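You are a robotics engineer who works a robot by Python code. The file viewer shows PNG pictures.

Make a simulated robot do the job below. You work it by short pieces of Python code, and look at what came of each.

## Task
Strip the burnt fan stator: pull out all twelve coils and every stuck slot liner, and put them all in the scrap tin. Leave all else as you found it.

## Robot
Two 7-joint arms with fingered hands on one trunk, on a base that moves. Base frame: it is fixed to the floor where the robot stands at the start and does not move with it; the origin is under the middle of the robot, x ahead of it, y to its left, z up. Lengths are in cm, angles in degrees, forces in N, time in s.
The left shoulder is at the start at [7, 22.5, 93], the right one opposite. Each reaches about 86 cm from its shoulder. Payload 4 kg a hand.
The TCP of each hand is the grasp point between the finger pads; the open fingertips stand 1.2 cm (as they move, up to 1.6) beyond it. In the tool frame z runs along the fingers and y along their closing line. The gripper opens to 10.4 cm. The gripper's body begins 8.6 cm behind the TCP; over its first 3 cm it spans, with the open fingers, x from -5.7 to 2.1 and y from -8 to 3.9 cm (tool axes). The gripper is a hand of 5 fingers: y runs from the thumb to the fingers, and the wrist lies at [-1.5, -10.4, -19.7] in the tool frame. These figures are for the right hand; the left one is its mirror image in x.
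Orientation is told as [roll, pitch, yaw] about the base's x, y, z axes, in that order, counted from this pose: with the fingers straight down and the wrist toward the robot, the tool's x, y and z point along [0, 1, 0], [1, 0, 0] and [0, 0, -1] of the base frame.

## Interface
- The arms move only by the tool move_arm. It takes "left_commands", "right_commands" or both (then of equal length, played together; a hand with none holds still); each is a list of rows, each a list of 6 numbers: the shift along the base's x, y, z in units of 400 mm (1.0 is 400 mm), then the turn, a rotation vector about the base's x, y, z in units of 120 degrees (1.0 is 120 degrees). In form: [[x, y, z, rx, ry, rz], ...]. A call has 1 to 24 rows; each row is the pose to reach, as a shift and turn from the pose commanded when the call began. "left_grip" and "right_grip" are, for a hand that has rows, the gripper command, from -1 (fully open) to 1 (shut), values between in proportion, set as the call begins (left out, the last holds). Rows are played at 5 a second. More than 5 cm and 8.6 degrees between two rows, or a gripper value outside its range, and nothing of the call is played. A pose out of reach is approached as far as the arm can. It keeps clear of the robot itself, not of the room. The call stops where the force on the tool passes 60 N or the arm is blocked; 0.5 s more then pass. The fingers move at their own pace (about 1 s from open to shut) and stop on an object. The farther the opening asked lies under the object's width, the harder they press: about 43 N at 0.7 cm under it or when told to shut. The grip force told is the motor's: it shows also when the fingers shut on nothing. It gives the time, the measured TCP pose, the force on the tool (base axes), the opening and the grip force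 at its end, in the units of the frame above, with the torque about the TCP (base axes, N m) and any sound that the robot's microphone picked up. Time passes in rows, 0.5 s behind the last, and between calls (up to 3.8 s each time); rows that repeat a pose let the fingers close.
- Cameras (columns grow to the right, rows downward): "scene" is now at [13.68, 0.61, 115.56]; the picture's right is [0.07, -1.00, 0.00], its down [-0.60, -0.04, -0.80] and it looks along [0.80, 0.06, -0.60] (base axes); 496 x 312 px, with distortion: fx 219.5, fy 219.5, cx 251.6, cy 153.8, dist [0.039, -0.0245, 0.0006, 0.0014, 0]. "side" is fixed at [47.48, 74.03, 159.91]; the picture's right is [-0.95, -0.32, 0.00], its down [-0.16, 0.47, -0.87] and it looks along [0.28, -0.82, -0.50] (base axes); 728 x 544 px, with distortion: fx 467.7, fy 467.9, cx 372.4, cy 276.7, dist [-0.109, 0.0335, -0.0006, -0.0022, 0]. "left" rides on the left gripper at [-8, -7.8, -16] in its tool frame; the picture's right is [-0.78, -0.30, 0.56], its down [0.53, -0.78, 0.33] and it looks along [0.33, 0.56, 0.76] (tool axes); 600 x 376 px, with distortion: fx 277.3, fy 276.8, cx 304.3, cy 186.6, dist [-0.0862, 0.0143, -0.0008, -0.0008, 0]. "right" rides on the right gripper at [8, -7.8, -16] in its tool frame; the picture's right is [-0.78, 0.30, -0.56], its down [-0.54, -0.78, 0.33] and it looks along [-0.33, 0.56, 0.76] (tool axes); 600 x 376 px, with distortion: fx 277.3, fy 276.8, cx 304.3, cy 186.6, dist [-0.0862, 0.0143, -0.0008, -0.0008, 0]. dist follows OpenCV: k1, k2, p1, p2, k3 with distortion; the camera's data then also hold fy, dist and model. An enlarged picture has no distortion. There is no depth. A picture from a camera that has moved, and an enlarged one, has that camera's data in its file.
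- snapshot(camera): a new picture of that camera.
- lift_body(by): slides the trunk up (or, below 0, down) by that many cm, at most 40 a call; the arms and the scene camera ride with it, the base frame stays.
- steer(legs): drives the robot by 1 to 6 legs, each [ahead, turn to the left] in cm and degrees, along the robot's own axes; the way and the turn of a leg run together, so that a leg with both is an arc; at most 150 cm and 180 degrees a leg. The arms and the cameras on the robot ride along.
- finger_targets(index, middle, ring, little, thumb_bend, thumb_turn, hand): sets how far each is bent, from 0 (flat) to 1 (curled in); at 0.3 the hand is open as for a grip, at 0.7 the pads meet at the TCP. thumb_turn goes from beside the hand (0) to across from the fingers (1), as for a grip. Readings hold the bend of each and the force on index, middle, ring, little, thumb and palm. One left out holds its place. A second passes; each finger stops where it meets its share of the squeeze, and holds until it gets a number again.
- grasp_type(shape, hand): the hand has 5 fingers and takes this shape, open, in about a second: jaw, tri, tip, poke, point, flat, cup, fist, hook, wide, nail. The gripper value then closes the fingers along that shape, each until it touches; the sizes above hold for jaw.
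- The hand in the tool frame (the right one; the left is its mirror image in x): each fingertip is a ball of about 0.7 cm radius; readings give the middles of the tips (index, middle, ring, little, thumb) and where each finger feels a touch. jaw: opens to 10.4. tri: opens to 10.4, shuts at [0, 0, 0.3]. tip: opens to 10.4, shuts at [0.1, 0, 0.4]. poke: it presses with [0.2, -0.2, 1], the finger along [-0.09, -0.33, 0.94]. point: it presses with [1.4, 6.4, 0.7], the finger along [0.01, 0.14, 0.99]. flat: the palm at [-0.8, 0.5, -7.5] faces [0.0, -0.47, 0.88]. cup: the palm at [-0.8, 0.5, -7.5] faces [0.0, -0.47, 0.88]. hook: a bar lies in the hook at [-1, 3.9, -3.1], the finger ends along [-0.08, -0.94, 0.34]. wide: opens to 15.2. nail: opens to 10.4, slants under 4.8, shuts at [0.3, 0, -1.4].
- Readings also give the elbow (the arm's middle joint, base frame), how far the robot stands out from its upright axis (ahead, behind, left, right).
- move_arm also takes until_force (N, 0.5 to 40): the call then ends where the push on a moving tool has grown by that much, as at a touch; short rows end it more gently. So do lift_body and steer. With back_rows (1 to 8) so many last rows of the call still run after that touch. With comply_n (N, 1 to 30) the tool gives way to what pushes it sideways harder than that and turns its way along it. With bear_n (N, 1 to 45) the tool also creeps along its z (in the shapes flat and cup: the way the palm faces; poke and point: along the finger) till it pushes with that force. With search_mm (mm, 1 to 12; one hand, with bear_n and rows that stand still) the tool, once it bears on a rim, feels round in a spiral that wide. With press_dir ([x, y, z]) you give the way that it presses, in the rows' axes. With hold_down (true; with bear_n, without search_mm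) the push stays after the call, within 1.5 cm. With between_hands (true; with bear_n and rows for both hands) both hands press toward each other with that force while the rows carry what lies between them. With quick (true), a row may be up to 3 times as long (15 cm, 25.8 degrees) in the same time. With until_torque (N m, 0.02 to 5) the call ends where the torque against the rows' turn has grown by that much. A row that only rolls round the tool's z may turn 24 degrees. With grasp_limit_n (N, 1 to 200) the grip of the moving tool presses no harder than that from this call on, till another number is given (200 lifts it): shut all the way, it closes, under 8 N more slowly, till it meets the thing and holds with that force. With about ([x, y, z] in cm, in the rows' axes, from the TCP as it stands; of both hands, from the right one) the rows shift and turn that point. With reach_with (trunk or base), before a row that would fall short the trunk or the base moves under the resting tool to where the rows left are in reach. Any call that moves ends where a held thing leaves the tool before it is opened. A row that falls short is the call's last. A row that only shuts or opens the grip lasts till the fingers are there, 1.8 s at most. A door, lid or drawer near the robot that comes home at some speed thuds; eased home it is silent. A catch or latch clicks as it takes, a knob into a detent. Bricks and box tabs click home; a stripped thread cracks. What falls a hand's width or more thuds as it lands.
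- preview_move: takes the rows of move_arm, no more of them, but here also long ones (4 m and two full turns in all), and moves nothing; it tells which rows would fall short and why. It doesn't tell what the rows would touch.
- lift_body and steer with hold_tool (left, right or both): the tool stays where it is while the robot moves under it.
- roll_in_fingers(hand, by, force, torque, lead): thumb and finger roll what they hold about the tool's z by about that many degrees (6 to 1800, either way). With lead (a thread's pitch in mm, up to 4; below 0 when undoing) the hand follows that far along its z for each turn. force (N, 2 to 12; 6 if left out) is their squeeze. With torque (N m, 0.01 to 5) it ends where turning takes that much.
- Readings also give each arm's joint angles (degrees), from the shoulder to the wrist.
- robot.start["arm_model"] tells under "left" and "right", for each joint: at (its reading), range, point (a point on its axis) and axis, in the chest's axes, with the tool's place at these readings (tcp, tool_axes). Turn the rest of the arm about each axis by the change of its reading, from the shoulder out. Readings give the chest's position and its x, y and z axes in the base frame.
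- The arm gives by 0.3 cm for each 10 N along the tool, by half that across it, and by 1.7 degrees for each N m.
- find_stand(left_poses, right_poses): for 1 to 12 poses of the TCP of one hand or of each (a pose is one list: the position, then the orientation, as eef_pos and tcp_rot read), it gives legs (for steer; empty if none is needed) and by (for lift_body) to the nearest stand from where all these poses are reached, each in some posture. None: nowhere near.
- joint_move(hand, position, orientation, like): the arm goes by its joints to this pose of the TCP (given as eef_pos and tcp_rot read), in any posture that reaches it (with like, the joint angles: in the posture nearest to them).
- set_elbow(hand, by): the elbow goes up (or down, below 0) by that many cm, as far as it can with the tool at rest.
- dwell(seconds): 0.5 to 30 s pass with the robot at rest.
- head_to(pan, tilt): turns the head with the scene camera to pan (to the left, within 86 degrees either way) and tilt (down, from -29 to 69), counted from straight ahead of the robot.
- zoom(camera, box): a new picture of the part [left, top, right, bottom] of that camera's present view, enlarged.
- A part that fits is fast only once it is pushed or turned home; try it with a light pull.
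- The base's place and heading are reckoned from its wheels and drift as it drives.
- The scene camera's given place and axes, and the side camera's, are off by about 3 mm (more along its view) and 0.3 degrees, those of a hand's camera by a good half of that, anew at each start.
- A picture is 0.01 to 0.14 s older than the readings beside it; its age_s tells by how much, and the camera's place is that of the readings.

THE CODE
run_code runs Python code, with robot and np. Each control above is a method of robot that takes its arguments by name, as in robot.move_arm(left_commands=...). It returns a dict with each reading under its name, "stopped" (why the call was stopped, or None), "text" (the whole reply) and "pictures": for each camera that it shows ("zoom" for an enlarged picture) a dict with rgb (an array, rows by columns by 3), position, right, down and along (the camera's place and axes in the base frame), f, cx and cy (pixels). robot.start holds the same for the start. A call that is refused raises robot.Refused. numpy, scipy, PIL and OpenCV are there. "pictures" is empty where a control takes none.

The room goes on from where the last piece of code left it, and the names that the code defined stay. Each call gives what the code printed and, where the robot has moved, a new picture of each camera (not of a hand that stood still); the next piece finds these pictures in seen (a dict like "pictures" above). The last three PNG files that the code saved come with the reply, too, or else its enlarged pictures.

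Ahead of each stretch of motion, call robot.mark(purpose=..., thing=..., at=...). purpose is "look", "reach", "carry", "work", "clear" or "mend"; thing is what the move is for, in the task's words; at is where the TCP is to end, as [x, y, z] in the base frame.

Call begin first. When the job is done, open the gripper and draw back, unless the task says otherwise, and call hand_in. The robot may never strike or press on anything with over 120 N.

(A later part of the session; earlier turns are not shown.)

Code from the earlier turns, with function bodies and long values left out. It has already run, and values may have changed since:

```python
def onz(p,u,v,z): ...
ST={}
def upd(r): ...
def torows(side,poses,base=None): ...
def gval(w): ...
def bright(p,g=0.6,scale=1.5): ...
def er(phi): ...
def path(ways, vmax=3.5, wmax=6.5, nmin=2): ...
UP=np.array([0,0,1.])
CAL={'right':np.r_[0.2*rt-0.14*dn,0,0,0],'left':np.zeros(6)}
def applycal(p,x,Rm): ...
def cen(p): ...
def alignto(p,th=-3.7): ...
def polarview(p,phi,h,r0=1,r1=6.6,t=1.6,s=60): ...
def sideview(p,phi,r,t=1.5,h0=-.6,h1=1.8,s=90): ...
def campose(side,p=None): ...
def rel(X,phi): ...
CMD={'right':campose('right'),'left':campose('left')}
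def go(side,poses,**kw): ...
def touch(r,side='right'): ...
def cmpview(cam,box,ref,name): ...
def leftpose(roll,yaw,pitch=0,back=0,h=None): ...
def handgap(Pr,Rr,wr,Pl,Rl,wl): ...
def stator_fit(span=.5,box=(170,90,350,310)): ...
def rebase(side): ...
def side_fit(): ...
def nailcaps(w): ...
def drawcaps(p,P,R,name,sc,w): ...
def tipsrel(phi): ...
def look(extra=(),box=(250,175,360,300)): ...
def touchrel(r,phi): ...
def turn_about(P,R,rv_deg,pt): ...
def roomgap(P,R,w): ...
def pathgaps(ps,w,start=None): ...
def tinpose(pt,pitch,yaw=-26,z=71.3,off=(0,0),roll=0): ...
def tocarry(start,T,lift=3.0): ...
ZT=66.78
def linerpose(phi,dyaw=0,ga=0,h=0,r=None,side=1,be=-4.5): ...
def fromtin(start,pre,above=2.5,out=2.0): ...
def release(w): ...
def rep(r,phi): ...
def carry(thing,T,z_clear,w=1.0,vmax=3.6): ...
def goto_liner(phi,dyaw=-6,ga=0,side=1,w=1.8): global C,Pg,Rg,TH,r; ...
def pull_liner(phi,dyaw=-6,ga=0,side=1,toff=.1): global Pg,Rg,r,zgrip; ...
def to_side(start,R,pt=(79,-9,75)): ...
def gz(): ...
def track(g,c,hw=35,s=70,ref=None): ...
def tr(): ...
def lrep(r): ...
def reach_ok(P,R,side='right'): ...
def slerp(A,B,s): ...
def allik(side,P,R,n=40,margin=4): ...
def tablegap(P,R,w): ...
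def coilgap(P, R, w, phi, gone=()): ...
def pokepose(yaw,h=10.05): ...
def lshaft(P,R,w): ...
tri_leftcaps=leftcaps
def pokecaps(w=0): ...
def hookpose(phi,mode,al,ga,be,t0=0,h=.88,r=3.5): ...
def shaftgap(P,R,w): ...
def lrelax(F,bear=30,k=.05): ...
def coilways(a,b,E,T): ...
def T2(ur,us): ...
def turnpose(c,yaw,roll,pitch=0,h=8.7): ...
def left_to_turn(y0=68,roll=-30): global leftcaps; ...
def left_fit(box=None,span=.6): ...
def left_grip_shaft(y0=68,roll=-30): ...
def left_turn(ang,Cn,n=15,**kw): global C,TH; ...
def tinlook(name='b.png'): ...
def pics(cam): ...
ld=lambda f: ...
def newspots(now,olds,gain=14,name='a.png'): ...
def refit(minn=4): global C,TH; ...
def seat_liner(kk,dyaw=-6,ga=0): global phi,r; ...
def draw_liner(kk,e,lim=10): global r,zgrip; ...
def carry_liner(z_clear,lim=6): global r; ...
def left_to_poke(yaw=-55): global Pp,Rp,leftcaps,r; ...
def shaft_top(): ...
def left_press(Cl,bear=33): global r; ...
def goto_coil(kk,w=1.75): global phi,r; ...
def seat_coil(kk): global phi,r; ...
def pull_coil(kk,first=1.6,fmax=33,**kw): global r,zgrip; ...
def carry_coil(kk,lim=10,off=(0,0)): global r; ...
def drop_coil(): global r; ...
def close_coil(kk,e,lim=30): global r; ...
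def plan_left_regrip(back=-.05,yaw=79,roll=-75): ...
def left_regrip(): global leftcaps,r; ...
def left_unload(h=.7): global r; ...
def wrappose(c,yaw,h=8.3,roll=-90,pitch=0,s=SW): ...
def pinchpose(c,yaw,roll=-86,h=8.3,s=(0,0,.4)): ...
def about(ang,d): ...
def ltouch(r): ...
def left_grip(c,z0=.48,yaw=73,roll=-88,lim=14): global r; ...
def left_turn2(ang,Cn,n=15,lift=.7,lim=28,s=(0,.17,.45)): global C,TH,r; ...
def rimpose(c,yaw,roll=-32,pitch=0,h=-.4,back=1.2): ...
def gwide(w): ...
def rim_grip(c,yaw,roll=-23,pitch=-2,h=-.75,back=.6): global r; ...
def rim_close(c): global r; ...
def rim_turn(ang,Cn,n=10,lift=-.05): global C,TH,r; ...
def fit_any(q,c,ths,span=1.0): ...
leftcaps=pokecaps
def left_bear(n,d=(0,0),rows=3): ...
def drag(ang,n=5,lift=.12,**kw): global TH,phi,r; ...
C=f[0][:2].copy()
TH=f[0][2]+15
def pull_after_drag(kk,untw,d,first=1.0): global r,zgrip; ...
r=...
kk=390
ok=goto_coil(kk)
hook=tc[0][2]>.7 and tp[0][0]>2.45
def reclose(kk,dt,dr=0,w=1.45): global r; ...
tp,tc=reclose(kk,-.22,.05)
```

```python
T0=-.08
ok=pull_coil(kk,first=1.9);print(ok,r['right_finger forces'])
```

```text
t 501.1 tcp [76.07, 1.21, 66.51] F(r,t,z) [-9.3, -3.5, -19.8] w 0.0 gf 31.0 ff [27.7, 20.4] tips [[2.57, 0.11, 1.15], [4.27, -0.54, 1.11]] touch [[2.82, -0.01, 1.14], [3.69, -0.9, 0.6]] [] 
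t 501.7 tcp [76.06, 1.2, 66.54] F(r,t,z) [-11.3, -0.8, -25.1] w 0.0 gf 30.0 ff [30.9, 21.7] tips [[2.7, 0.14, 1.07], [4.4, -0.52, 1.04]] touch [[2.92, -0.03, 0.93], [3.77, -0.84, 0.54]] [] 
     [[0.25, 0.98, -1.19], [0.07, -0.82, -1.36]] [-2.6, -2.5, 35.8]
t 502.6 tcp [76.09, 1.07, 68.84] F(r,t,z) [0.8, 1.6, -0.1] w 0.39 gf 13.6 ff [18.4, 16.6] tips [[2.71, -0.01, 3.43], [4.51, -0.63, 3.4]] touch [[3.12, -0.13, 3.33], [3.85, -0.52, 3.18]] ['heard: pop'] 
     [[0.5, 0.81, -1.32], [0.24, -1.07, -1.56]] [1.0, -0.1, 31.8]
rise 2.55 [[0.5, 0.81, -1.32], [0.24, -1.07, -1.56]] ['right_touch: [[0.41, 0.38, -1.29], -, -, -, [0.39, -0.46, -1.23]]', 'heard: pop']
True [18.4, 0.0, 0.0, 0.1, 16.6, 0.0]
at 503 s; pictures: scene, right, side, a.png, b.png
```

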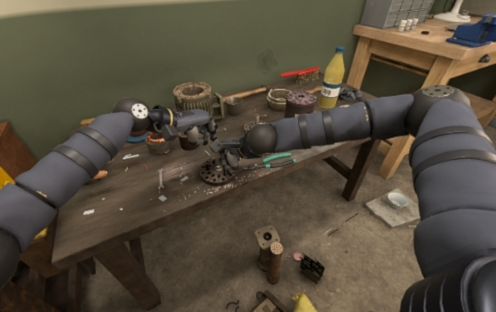

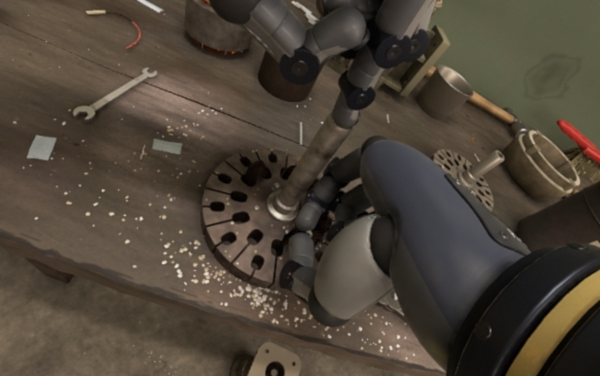

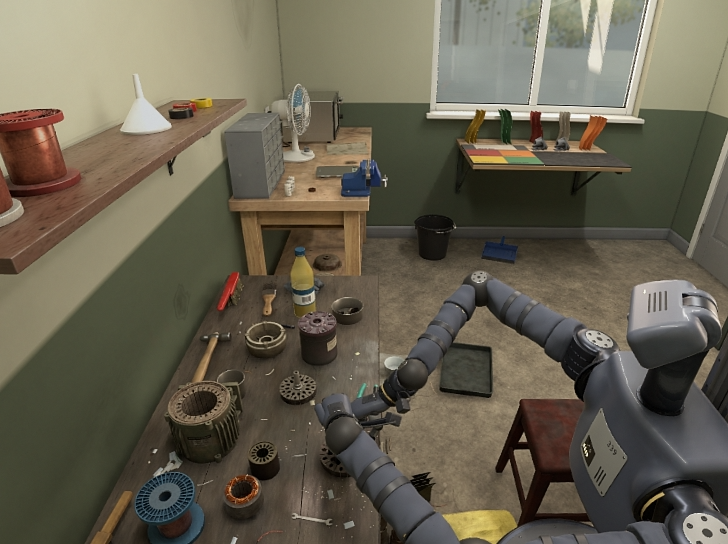

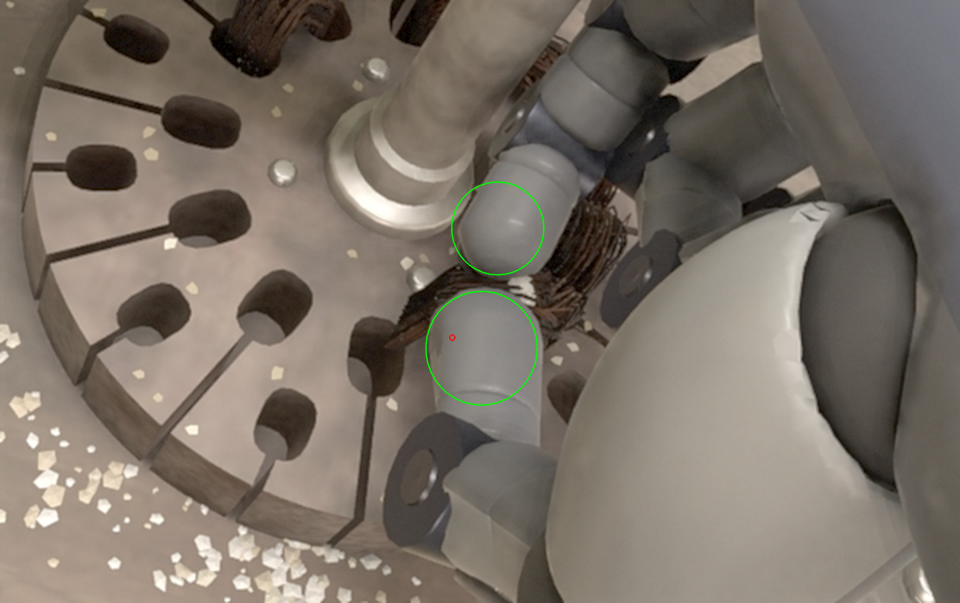

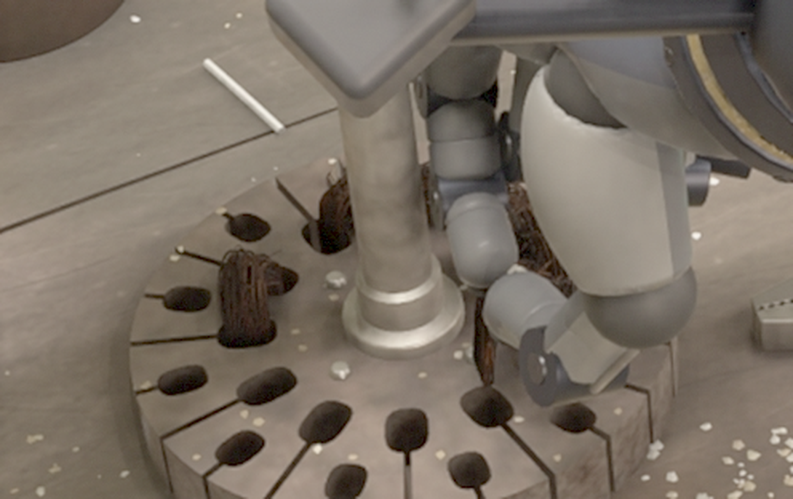

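```python
ok=carry_coil(kk,lim=10,off=(0.3,-0.3));print(ok)
if ok: drop_coil()
```

```text
19 {'motor': 3.3, 'bottle': 8.7, 'st2': 10.3, 'tin': 1.4, 'table': 3.4, 'shaft': -0.0, 'left': 0.7}
t 507.1 stopped None
  right [99.81, -55.12, 71.56] [0.0, -29.9, -31.7] F [1.3, 0.5, -0.9] w 0.5 gf 4.5 ff [4.6, 0.1, 0.0, 0.1, 4.1, 0.0]
['right_touch: [[0.28, 0.38, -1.25], -, -, -, [0.36, -0.51, -1.36]]'] [[0.4, 0.92, -1.45], [0.15, -1.02, -1.64]]
True
t 508.6 stopped None
  right [99.83, -55.12, 71.59] [0.0, -30.0, -31.7] F [0.1, 0.4, 0.0] w 2.01 gf 0.0 ff [0.0, 0.0, 0.1, 0.1, 0.0, 0.1]
['left_mean force: [2.42, -2.06, 32.66]', 'right_mean force: [0.12, -0.19, -0.19]']
at 509 s; pictures: scene, right, side, a.png, b.png
```

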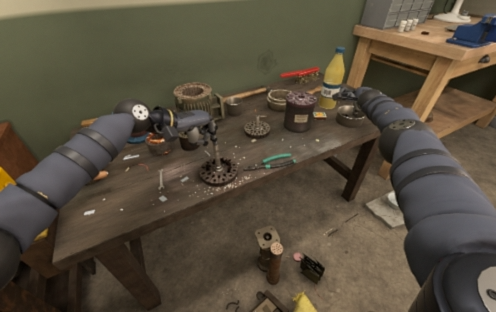

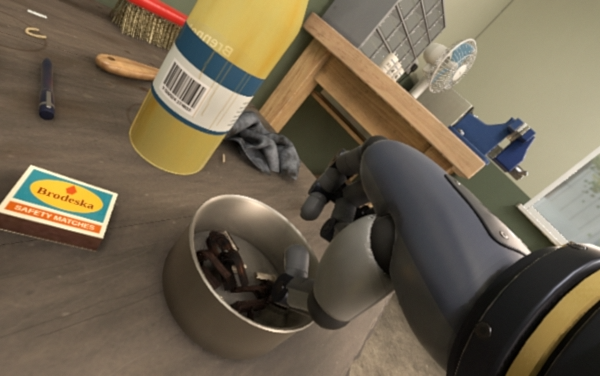

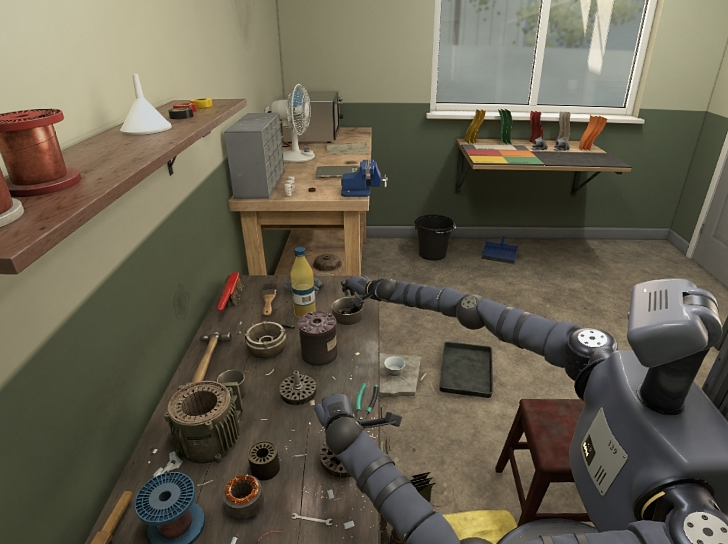

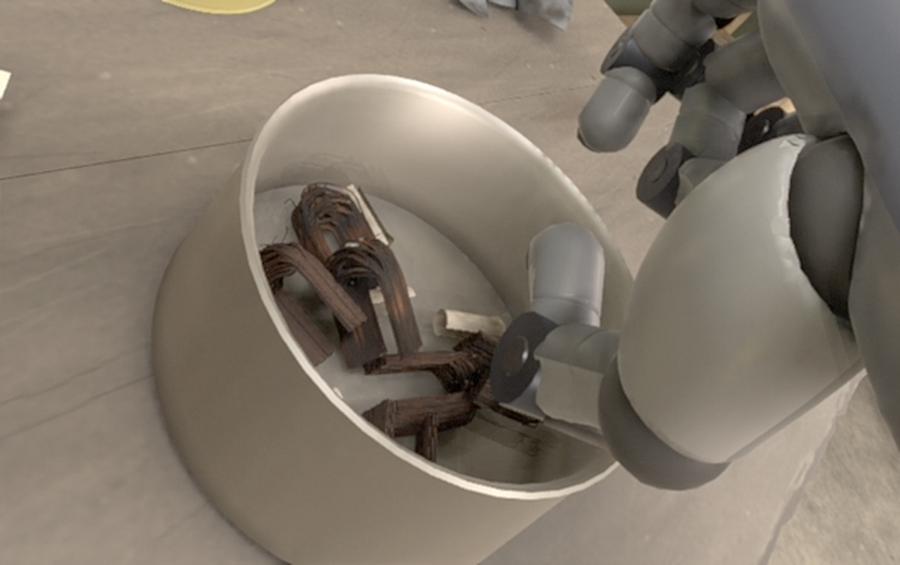

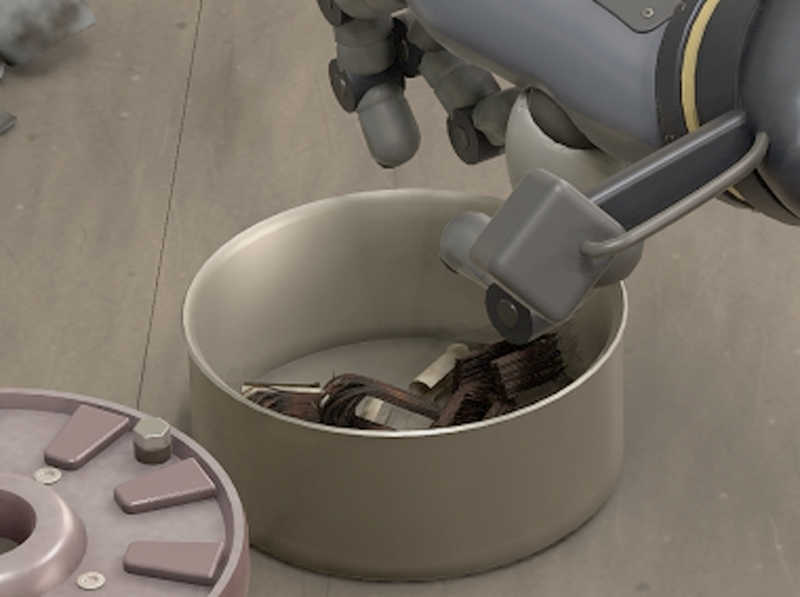

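```python
kk=420
ok=goto_coil(kk);print(ok)
if ok: e=seat_coil(kk);print(r['right_joint angles'],r['right_tcp_rot'])
```

```text
18 {'motor': 5.4, 'bottle': 9.1, 'st2': 7.3, 'tin': 1.4, 'table': 1.9, 'shaft': 0.0, 'left': 0.8}
right hand would fall short: row 17 (row 17: joint 7 at its end (1 is at the shoulder); short by 2.4 cm and 3.0 degrees; another posture of the arm reaches the last pose; with reach_with the robot looks for a place from which the rows are in reach)
right fingertips at the last pose, as now bent (bas
False
at 509 s; pictures: scene, side
```

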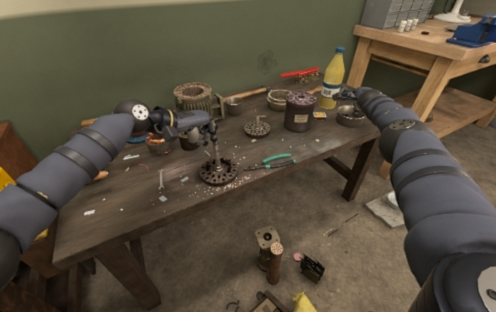

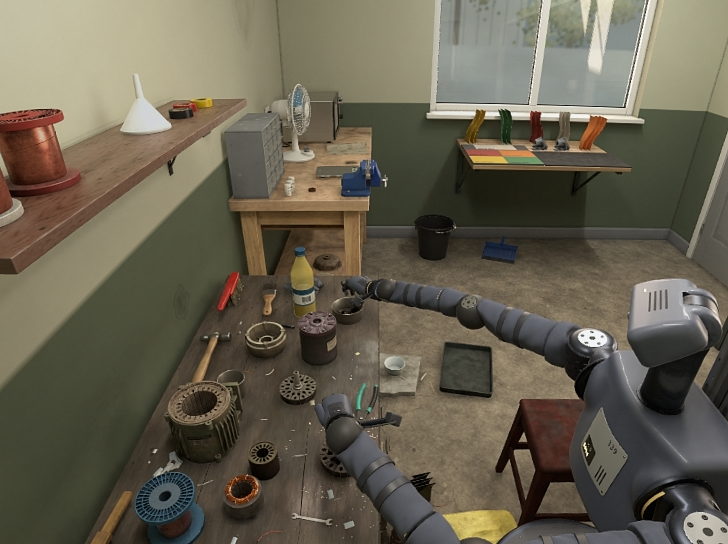

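```python
phi=TH+kk;a,b=rebase('right');print(ST['right_joint angles'])
def coilpath(phi,al,ga,be):
    P,R,yaw=hookpose(phi,'i',al,ga,be,T0);X=np.r_[R[:2,0],0];X/=np.linalg.norm(X)
    ways=[(a,b),(a+[-5,4.5,2.4],slerp(b,R,.06)),(np.array([83.,-26,73.5]),slerp(b,R,.55)),(P+UP*3.0-X*5.0,slerp(b,R,.97)),(P+UP*1.75-X*1.3,R),(P+UP*1.35-X*.1,R)]
    return path(ways,vmax=4)+[(P+UP*.5,R),(P,R),(P+UP*1.5,R),(P+UP*3,R),(P+UP*3.9+er(phi)*1.3-X*.5,R)]
for al_,ga_,be_ in ((28,14,-6),(29,14,-6),(30,14,-6),(31,14,-6),(33,14,-6),(28,16,-6),(28,12,-6),(28,14,-8),(28,14,-4)):
    ps=coilpath(phi,al_,ga_,be_);print(al_,ga_,be_,robot.preview_move(right_commands=torows('right',ps[:24],CMD['right']))['text'].split('\n')[0][:130])
```

```text
[80.6, 50.2, -112.5, 13.9, -105.2, 14.7, -133.8]
28 14 -6 right hand would fall short: row 17 (row 17: joint 7 at its end (1 is at the shoulder); short by 2.4 cm and 3.0 degrees; another p
29 14 -6 right hand would fall short: row 16 (row 16: joint 7 at its end (1 is at the shoulder); short by 1.1 cm and 1.0 degrees; another p
30 14 -6 every row is in reach
31 14 -6 every row is in reach
33 14 -6 every row is in reach
28 16 -6 right hand would fall short: row 15, 16, 17 (row 15: joint 7 at its end (1 is at the shoulder); short by 2.6 cm and 4.0 degrees; a
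28 12 -6 right hand would fall short: row 16 (row 16: joint 7 at its end (1 is at the shoulder); short by 0.8 cm and 1.0 degrees; another p
28 14 -8 right hand would fall short: row 16, 17 (row 16: joint 7 at its end (1 is at the shoulder); short by 2.4 cm and 3.0 degrees; anoth
28 14 -4 right hand would fall short: row 15, 16, 17 (row 15: joint 7 at its end (1 is at the shoulder); short by 0.7 cm and 1.0 degrees; a
at 509 s; pictures: scene, side
```

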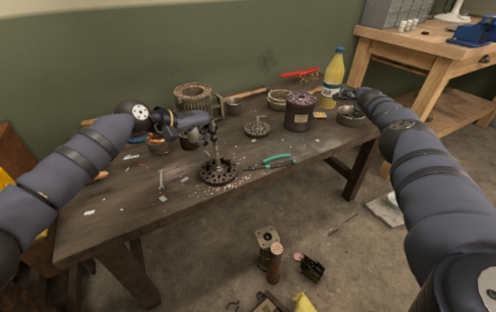

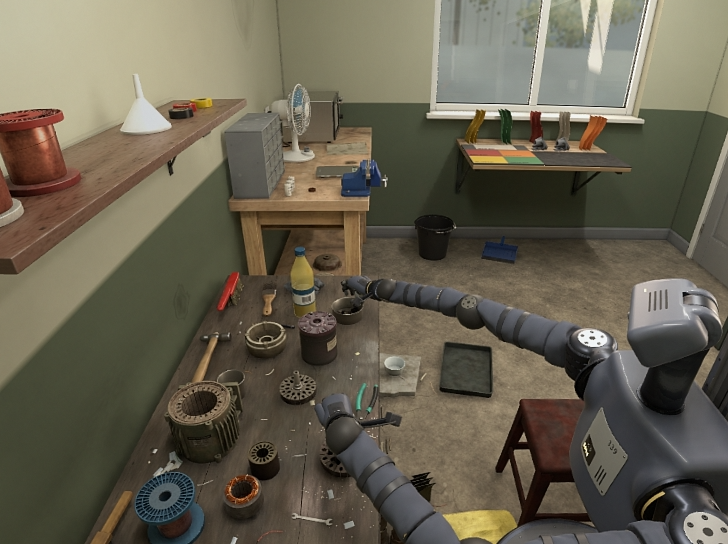

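```python
AL=31;T0=-.12
ok=goto_coil(kk);print(ok)
if ok: e=seat_coil(kk);print(r['right_joint angles'],r['right_tcp_rot'])
```

```text
18 {'motor': 5.4, 'bottle': 9.1, 'st2': 7.6, 'tin': 1.4, 'table': 1.9, 'shaft': 0.2, 'left': 0.9}
(array([  78.697,    3.322, -183.431]), 10, 0.006)
t 512.8 tcp [77.8, 0.51, 66.91] F(r,t,z) [2.4, 0.2, 0.4] w 1.69 gf 0.1 ff [0.1, 1.9] tips [[1.58, 0.7, 1.53], [4.46, -0.88, 1.32]] touch [[3.84, -0.58, 0.68]] [] 
left [2.7, -1.1, 31.7] [-0.23, 0.34, 0.41]
True
(array([  78.722,    3.393, -183.233]), 7, 0.004)
t 513.9 tcp [77.67, 0.17, 66.31] F(r,t,z) [0.5, 0.1, 2.5] w 1.69 gf 0.1 ff [0.0, 2.9] tips [[1.97, 0.58, 0.75], [4.79, -1.1, 0.69]] touch [[5.06, -0.89, -0.18]] [] 
err [0.12 0.14]
[99.9, 52.6, -121.3, 94.1, -85.0, 21.5, -160.5] [13.8, -6.0, 40.4]
at 514 s; pictures: scene, right, side, a.png
```

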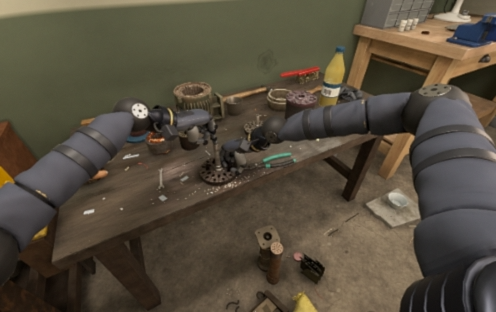

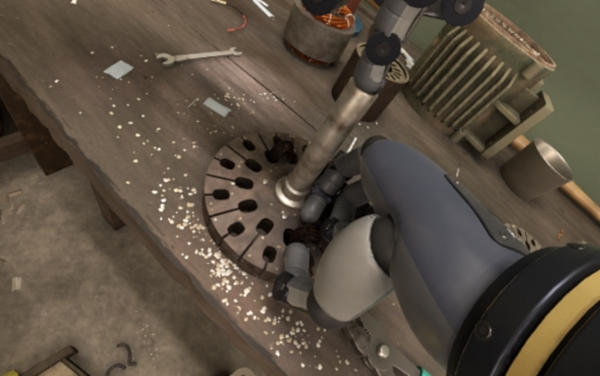

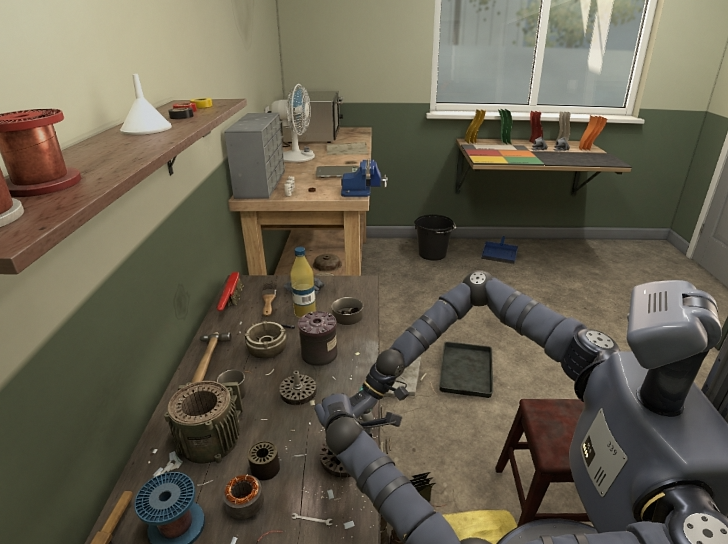

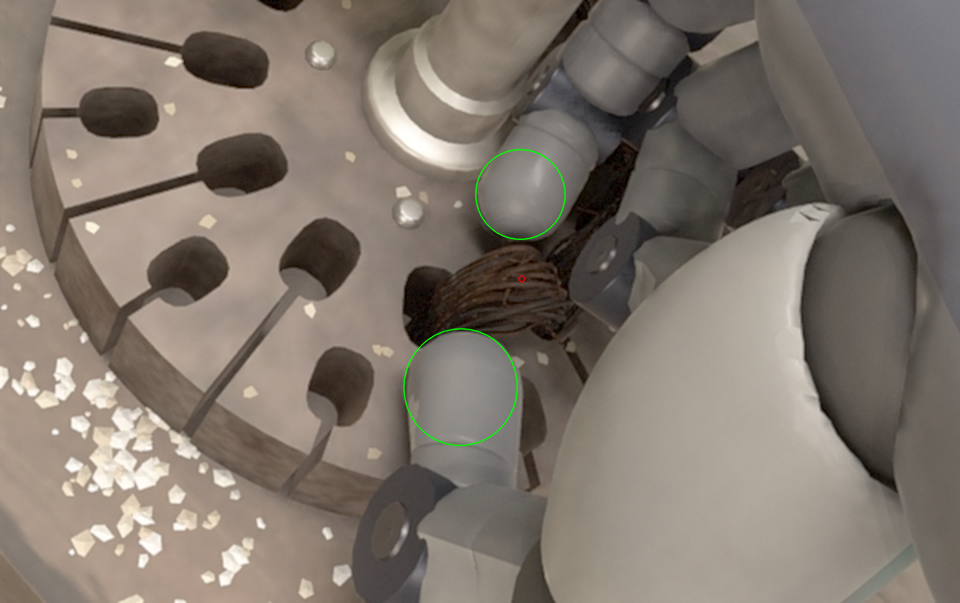

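```python
tp,tc=close_coil(kk,np.zeros(2));print(tp,tc)
```

```text
t 515.4 tcp [77.5, 0.08, 66.18] F(r,t,z) [0.7, -2.1, 2.4] w 0.66 gf 29.6 ff [23.9, 26.1] tips [[2.56, 0.09, 1.01], [4.55, -0.78, 0.95]] touch [[2.96, 0.08, 0.98], [3.77, -0.82, 0.49]] [] 
[[0.39, 0.91, -1.43], [0.16, -1.24, -1.65]] ['left_mean force: [2.96, -1.91, 31.6]', 'right_mean force: [-2.18, -0.03, 2.37]', 'right_touch: [[0.2, 0.56, -1.48], -, -, -, [0.46, -0.64, -1.04]]']
[[ 2.56  0.09  1.01]
 [ 4.55 -0.78  0.95]] [[ 2.96  0.08  0.98]
 [ 3.77 -0.82  0.49]]
at 515 s; pictures: scene, right, side
```

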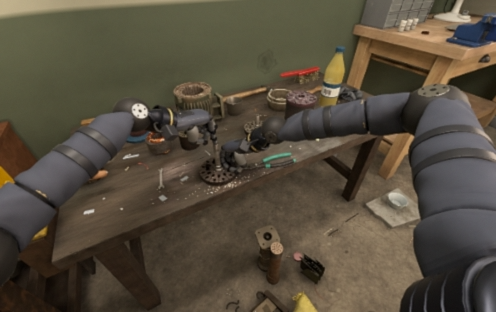

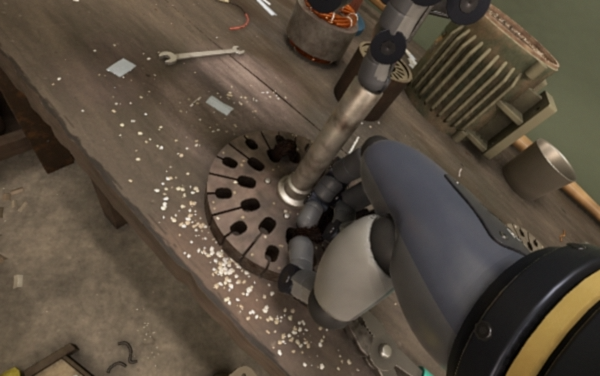

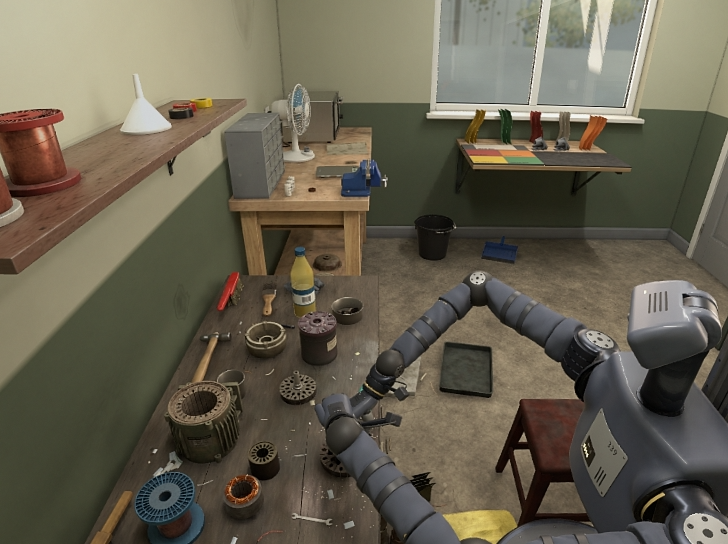

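```python
ok=pull_coil(kk,first=2.0);print(ok,r['right_finger forces'])
```

```text
t 516.9 tcp [77.33, 0.08, 66.84] F(r,t,z) [-6.2, -0.3, -21.8] w 0.01 gf 30.3 ff [26.9, 21.9] tips [[2.7, -0.14, 1.27], [4.36, -0.83, 1.14]] touch [[3.02, -0.14, 1.06], [3.87, -0.83, 0.61]] [] 
t 517.5 tcp [77.32, 0.08, 66.86] F(r,t,z) [-5.1, -0.9, -24.9] w 0.01 gf 29.3 ff [28.8, 22.8] tips [[2.7, -0.11, 1.3], [4.36, -0.8, 1.18]] touch [[3.0, -0.13, 1.0], [3.88, -0.75, 0.62]] [] 
     [[0.37, 0.79, -1.15], [0.12, -0.99, -1.24]] [-0.6, -2.1, 34.2]
t 518.4 tcp [77.63, 0.04, 68.8] F(r,t,z) [-0.2, -0.4, -0.9] w 0.01 gf 13.4 ff [20.6, 21.2] tips [[2.8, 0.29, 3.35], [4.51, -0.63, 3.35]] touch [[3.25, 0.11, 2.84], [3.87, -0.59, 2.85]] ['heard: pop'] 
     [[0.4, 0.84, -1.19], [0.35, -1.09, -1.42]] [1.3, -1.4, 31.2]
rise 2.57 [[0.4, 0.84, -1.19], [0.35, -1.09, -1.42]] ['right_touch: [[0.22, 0.31, -0.77], -, -, -, [0.51, -0.58, -0.8]]', 'heard: pop']
True [20.6, 0.0, 0.0, 0.0, 21.2, 0.0]
at 518 s; pictures: scene, right, side, a.png, b.png
```

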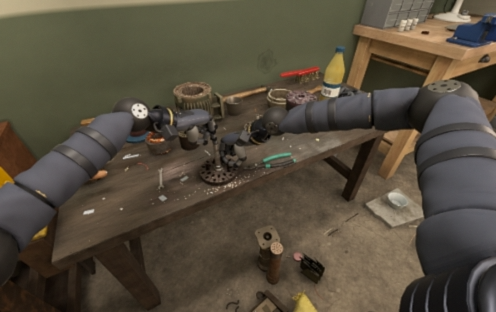

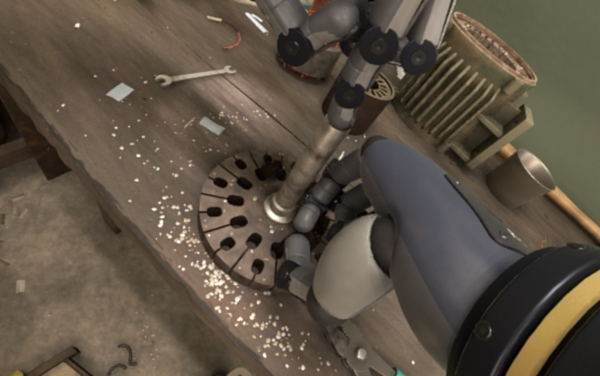

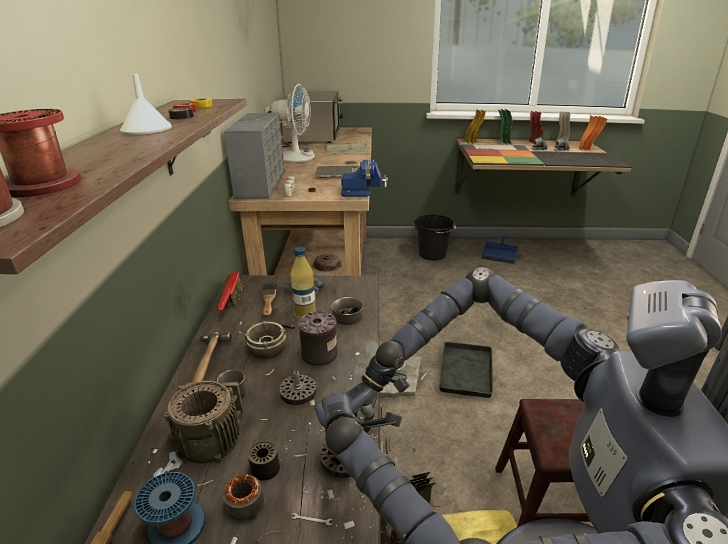

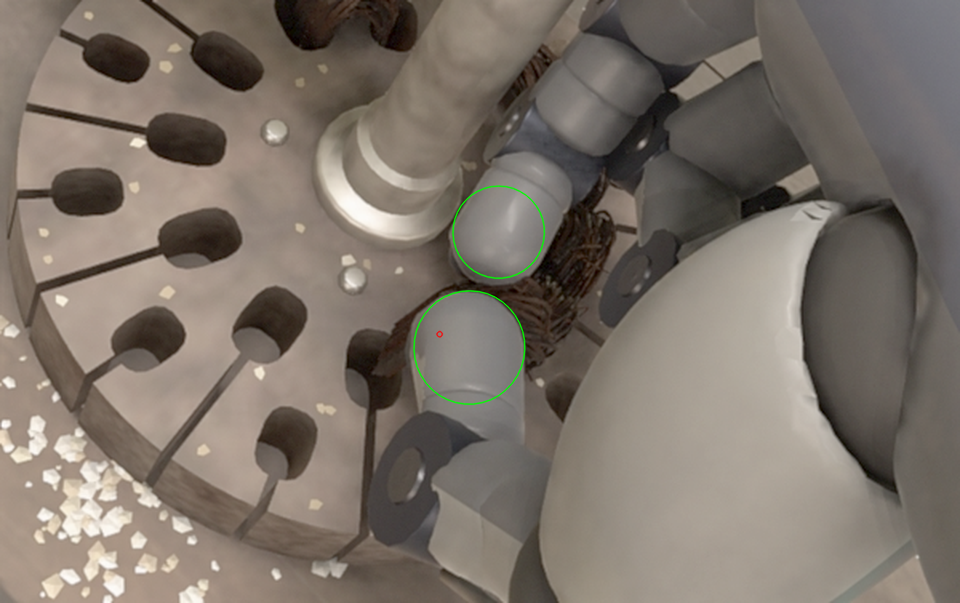

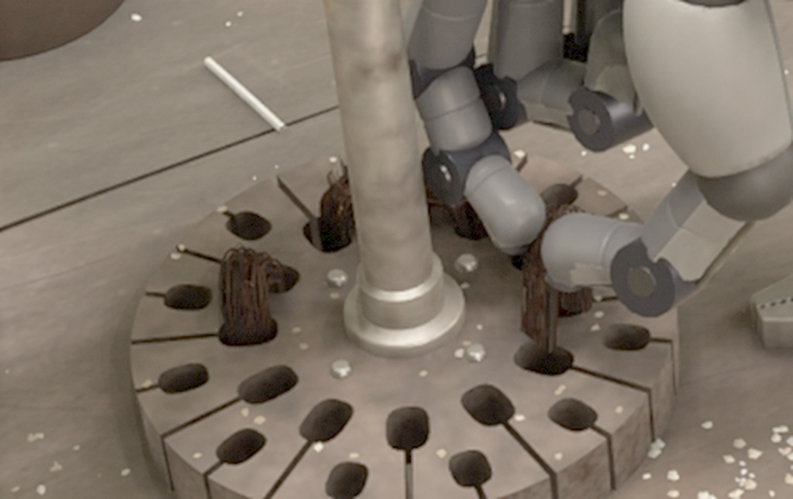

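```python
zgrip+=.45
ok=carry_coil(kk,lim=10,off=(0.3,0.6));print(ok)
if ok: drop_coil()
```

```text
19 {'motor': 3.3, 'bottle': 8.5, 'st2': 8.8, 'tin': 1.2, 'table': 3.5, 'shaft': 0.3, 'left': 0.7}
t 522.7 stopped None
  right [99.8, -53.81, 71.54] [0.1, -30.1, -31.9] F [0.1, 0.0, 0.5] w 0.01 gf 4.8 ff [6.5, 0.0, 0.0, 0.0, 9.0, 0.1]
['right_touch: [[0.16, 0.29, -0.94], -, -, -, [-0.05, -0.59, -0.92]]'] [[0.48, 0.62, -1.38], [0.16, -0.95, -1.52]]
True
t 524.2 stopped None
  right [99.8, -53.85, 71.5] [0.0, -30.1, -31.9] F [0.5, 0.4, -0.6] w 2.6 gf 0.2 ff [0.0, 0.0, 0.0, 0.1, 3.6, 0.1]
['left_mean force: [2.37, -1.75, 31.85]', 'right_mean force: [0.06, 0.08, -0.23]', 'right_touch: [-, -, -, -, [0.31, -1.68, -0.83]]']
at 525 s; pictures: scene, right, side, a.png, b.png
```

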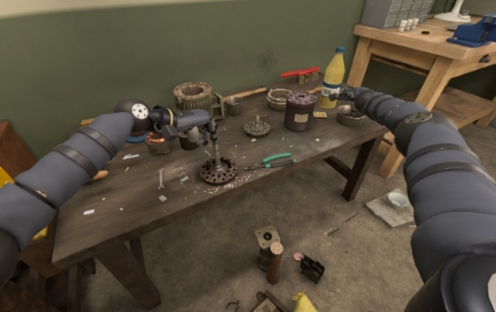

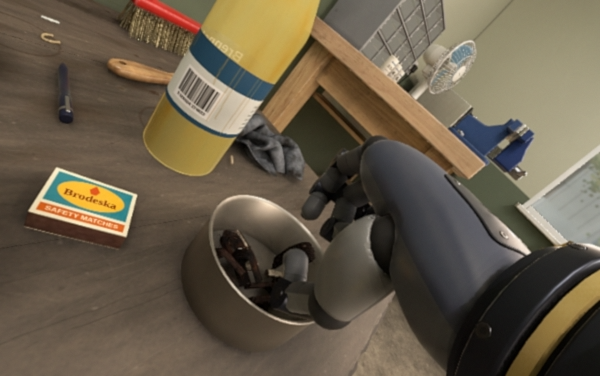

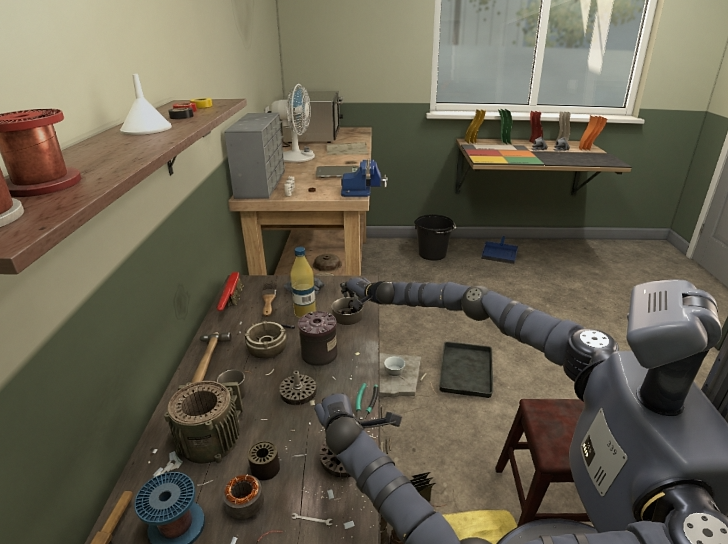

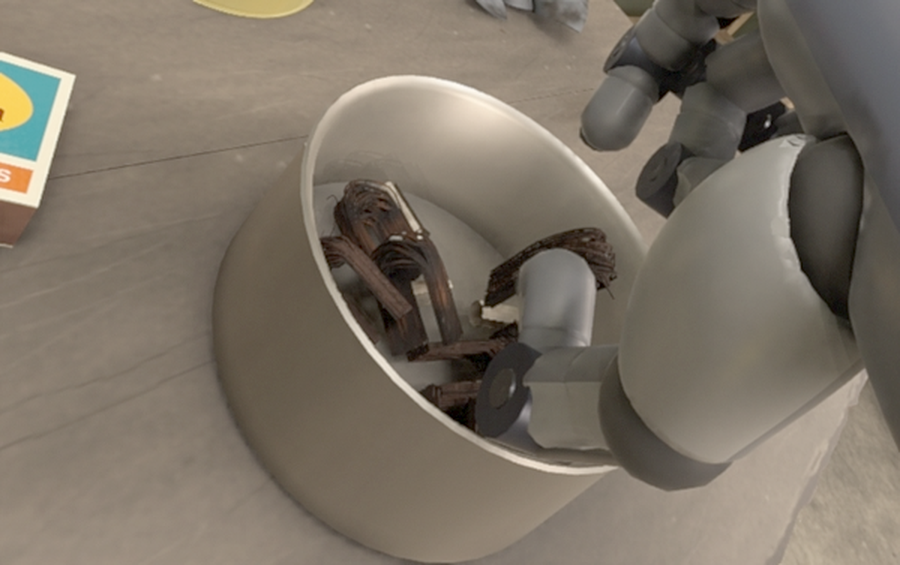

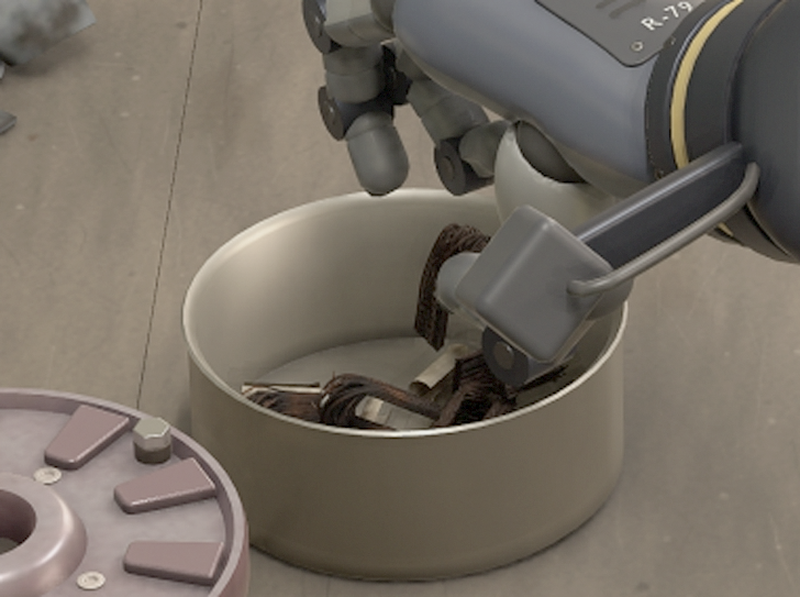

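```python
AL=28;T0=-.08
RG=dict(roll=-25.5,pitch=-1,h=-.65,back=-.1)
def left_to_rim(yaw=68):
    global r,leftcaps
    al,bl=campose('left');CMD['left']=(al-UP*2.4,bl);leftcaps=pokecaps
    pre=rimpose(C,yaw,RG['roll'],RG['pitch'],h=4.3,back=3.0);bk=(pre[0]-np.r_[C,ZT])*[1,1,0];bk/=np.linalg.norm(bk)
    ways=[(al,bl),(al+UP*1.6+bk*.3,slerp(bl,pre[1],.04)),(np.r_[C,ZT+11.5]+bk*3.6,slerp(bl,pre[1],.4)),(np.r_[C,ZT+7]+bk*3.8,slerp(bl,pre[1],.8)),pre]
    ps=path(ways,vmax=3,wmax=7.6);gs=[lshaft(p_,t_,1) for p_,t_ in ps];print(len(ps),gs)
    G=rimpose(C,yaw,**RG);ext=[G]+[rimpose(C+np.array([.1,.4])*s,yaw-100*s,**RG) for s in (.25,.5,.75,.9,.96,1)]
    pv=robot.preview_move(left_commands=torows('left',ps[1::2]+[pre]+ext,CMD['left']))['text'];print(pv.split('\n')[0][:200])
    pv=robot.preview_move(left_commands=torows('left',ps,CMD['left']))['text']
    if not pv.startswith('every') or min(gs)<.6: print(pv[:300]);return None
    robot.mark(purpose='reach',thing='stator',at=list(G[0]))
    r=go('left',ps);print(r['stopped'])
    r=upd(robot.grasp_type(shape='wide',hand='left'));leftcaps=tri_leftcaps;lrep(r);print(r['left_tcp_rot'],r['left_joint angles'],r['left_bend'],r['right_finger forces'])
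    fl,q=left_fit(span=.7);print(fl);bright(q,scale=1).save('a.png');return fl
fl=left_to_rim()
```

```text
19 [1.05, 1.22, 1.2, 1.15, 1.2, 1.42, 1.67, 1.76, 1.66, 1.6, 1.66, 1.73, 1.79, 1.85, 1.84, 1.73, 1.56, 1.4, 1.27]
every row is in reach
None
529.9 [75.9, 4.86, 71.03] [75.77  4.93 71.01] [-1.2, -0.3, -0.2] [0.1, 0.1, 0.0, 0.0, 0.1, 0.0] 0.2 [[-0.47, 8.02, -1.31], [1.1, 7.85, -1.08], [0.11, -8.08, -1.2]]
[-25.5, 1.0, 67.2] [80.1, -13.4, -86.6, 66.2, 36.1, -96.9, 134.7] [0.15, 0.19, 0.2, 0.14, 0.0, 1.0] [0.0, 0.0, 0.0, 0.0, 3.6, 0.0]
(array([  78.678,    3.171, -183.186]), 11, 0.003)
at 530 s; pictures: scene, right, left, side, a.png
```

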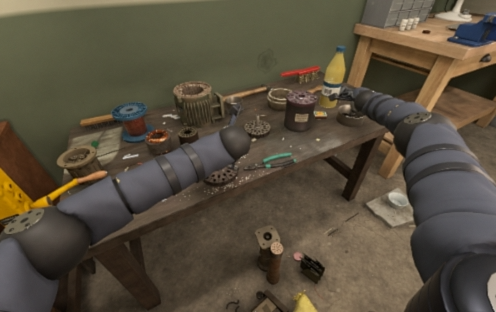

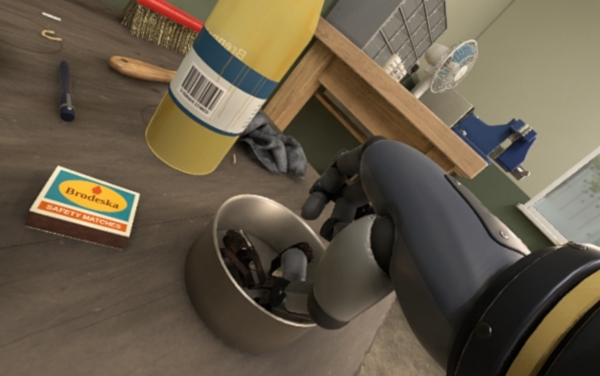

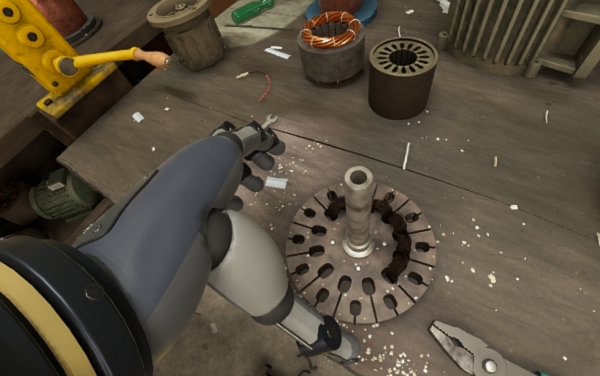

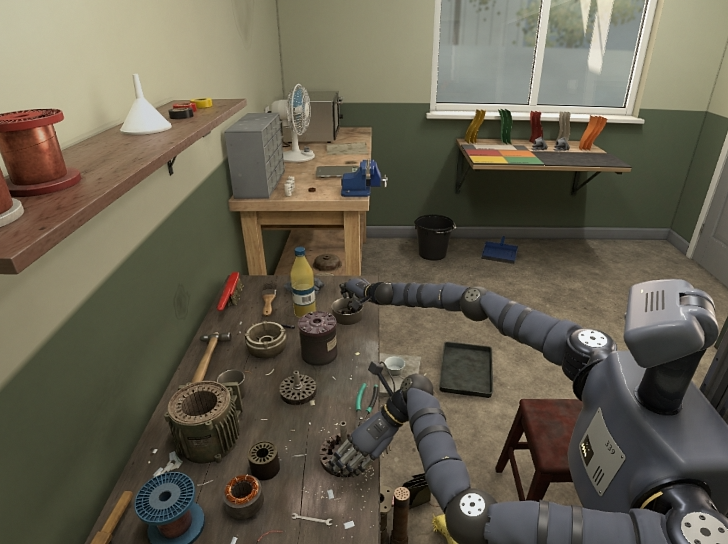

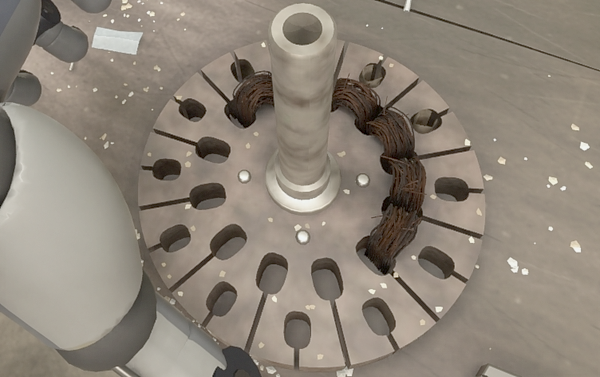

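```python
C=fl[0][:2].copy();TH=fl[0][2]+15
al,bl=rebase('left');pl=applycal(robot.snapshot(camera='left')['pictures']['left'],CAL['left'],bl)
print('nose',[onz(pl,u_,v_,65.8).round(1) for u_,v_ in ((435,320),(429,331),(455,350),(470,372))])
def rim_down(yaw,w=13.9):
    global r
    al,bl=rebase('left');G=rimpose(C,yaw,**RG);mid=rimpose(C,yaw,RG['roll'],RG['pitch'],RG['h']+2.6,RG['back']+.5)
    ps=path([(al,bl),mid,G],vmax=1.15);gs=[lshaft(p_,t_,10.4) for p_,t_ in ps];print(len(ps),gs,'thumb',(G[0]+G[1]@np.array([0,-7.7,-.9])).round(1))
    pv=robot.preview_move(left_commands=torows('left',ps,CMD['left']))['text']
    if not pv.startswith('every') or min(gs)<.55: print(pv[:300]);return False
    robot.mark(purpose='reach',thing='stator',at=list(G[0]))
    r=go('left',ps,grip=gwide(w),grasp_limit_n=36);lrep(r);a_,b_=campose('left');print((a_+np.array(r['left_fingertips'])@b_.T-np.r_[C,64.85]).round(2).tolist(),r['left_bend'])
    return r['stopped'] is None and np.linalg.norm(r['left_wrist_force'])<4
def rim_close2(b=.36):
    global r
    r=upd(robot.finger_targets(index=b,middle=b,thumb_bend=b,hand='left'));lrep(r);print(r['left_bend'],touch(r,'left'))
    a_,b_=campose('left');print((a_+np.array(r['left_fingertips'])@b_.T-np.r_[C,64.85]).round(2).tolist())
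    fl,q=left_fit(span=.6);print(fl);bright(q,scale=1).save('a.png');return fl
ok=rim_down(67);print(ok)
if ok: fl=rim_close2()
```

```text
nose [array([78.7, -4.7, 65.8]), array([77.7, -4.9, 65.8]), array([78.1, -6.9, 65.8]), array([77.7, -8.4, 65.8])]
6 [4.12, 3.13, 2.03, 1.4, 1.19, 1.14] thumb [75.4 -3.8 66.8]
left hand would fall short: row 5, 6 (row 5: the arm would meet the robot's body; short by 0.9 cm and 0.0 degrees; the last pose is in reach with the trunk moved by -5.0 cm; with reach_with the robot looks for a place from which the rows are in reach)
left fingertips at the last pose, as now bent (b
False
at 530 s; pictures: scene, side
```

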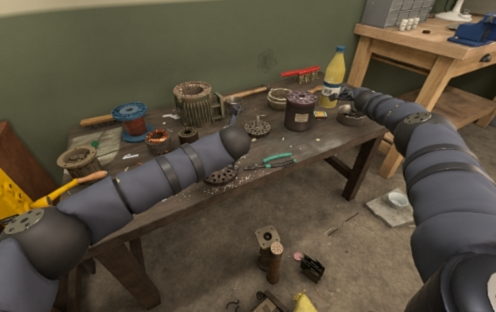

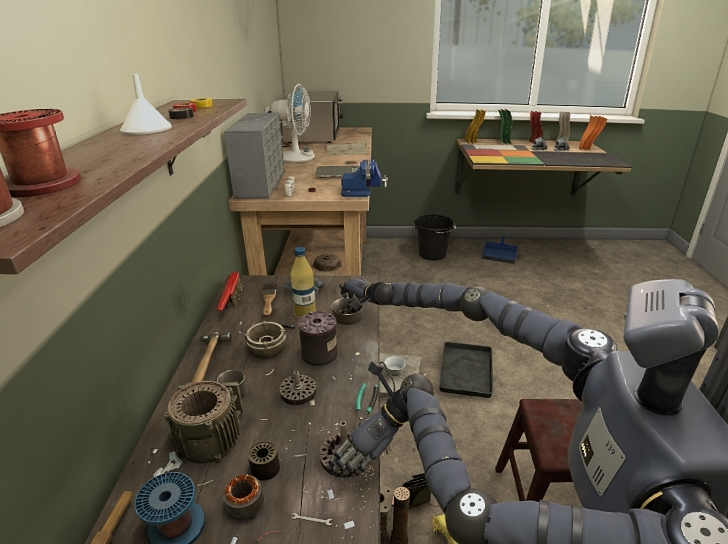

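```python
al,bl=rebase('left')
for yaw in (66,64,62,60):
    G=rimpose(C,yaw,**RG);mid=rimpose(C,yaw,RG['roll'],RG['pitch'],RG['h']+2.6,RG['back']+.5)
    ps=path([(al,bl),mid,G],vmax=1.15);ys=list(np.linspace(yaw,-26,13)[1:])+[-30,-33,-36,-39]
    ps+=[rimpose(C+np.array([.1,.6])*min(1,(yaw-y_)/90),y_,**RG) for y_ in ys]
    print(yaw,len(ps),robot.preview_move(left_commands=torows('left',ps,CMD['left']))['text'].split('\n')[0][:170])
```

```text
66 22 left hand would fall short: row 6 (row 6: the arm would meet the robot's body; short by 0.3 cm and 0.0 degrees; another posture of the arm reaches the last pose; with rea
64 22 every row is in reach
62 22 every row is in reach
60 22 every row is in reach
at 530 s; pictures: scene, side
```

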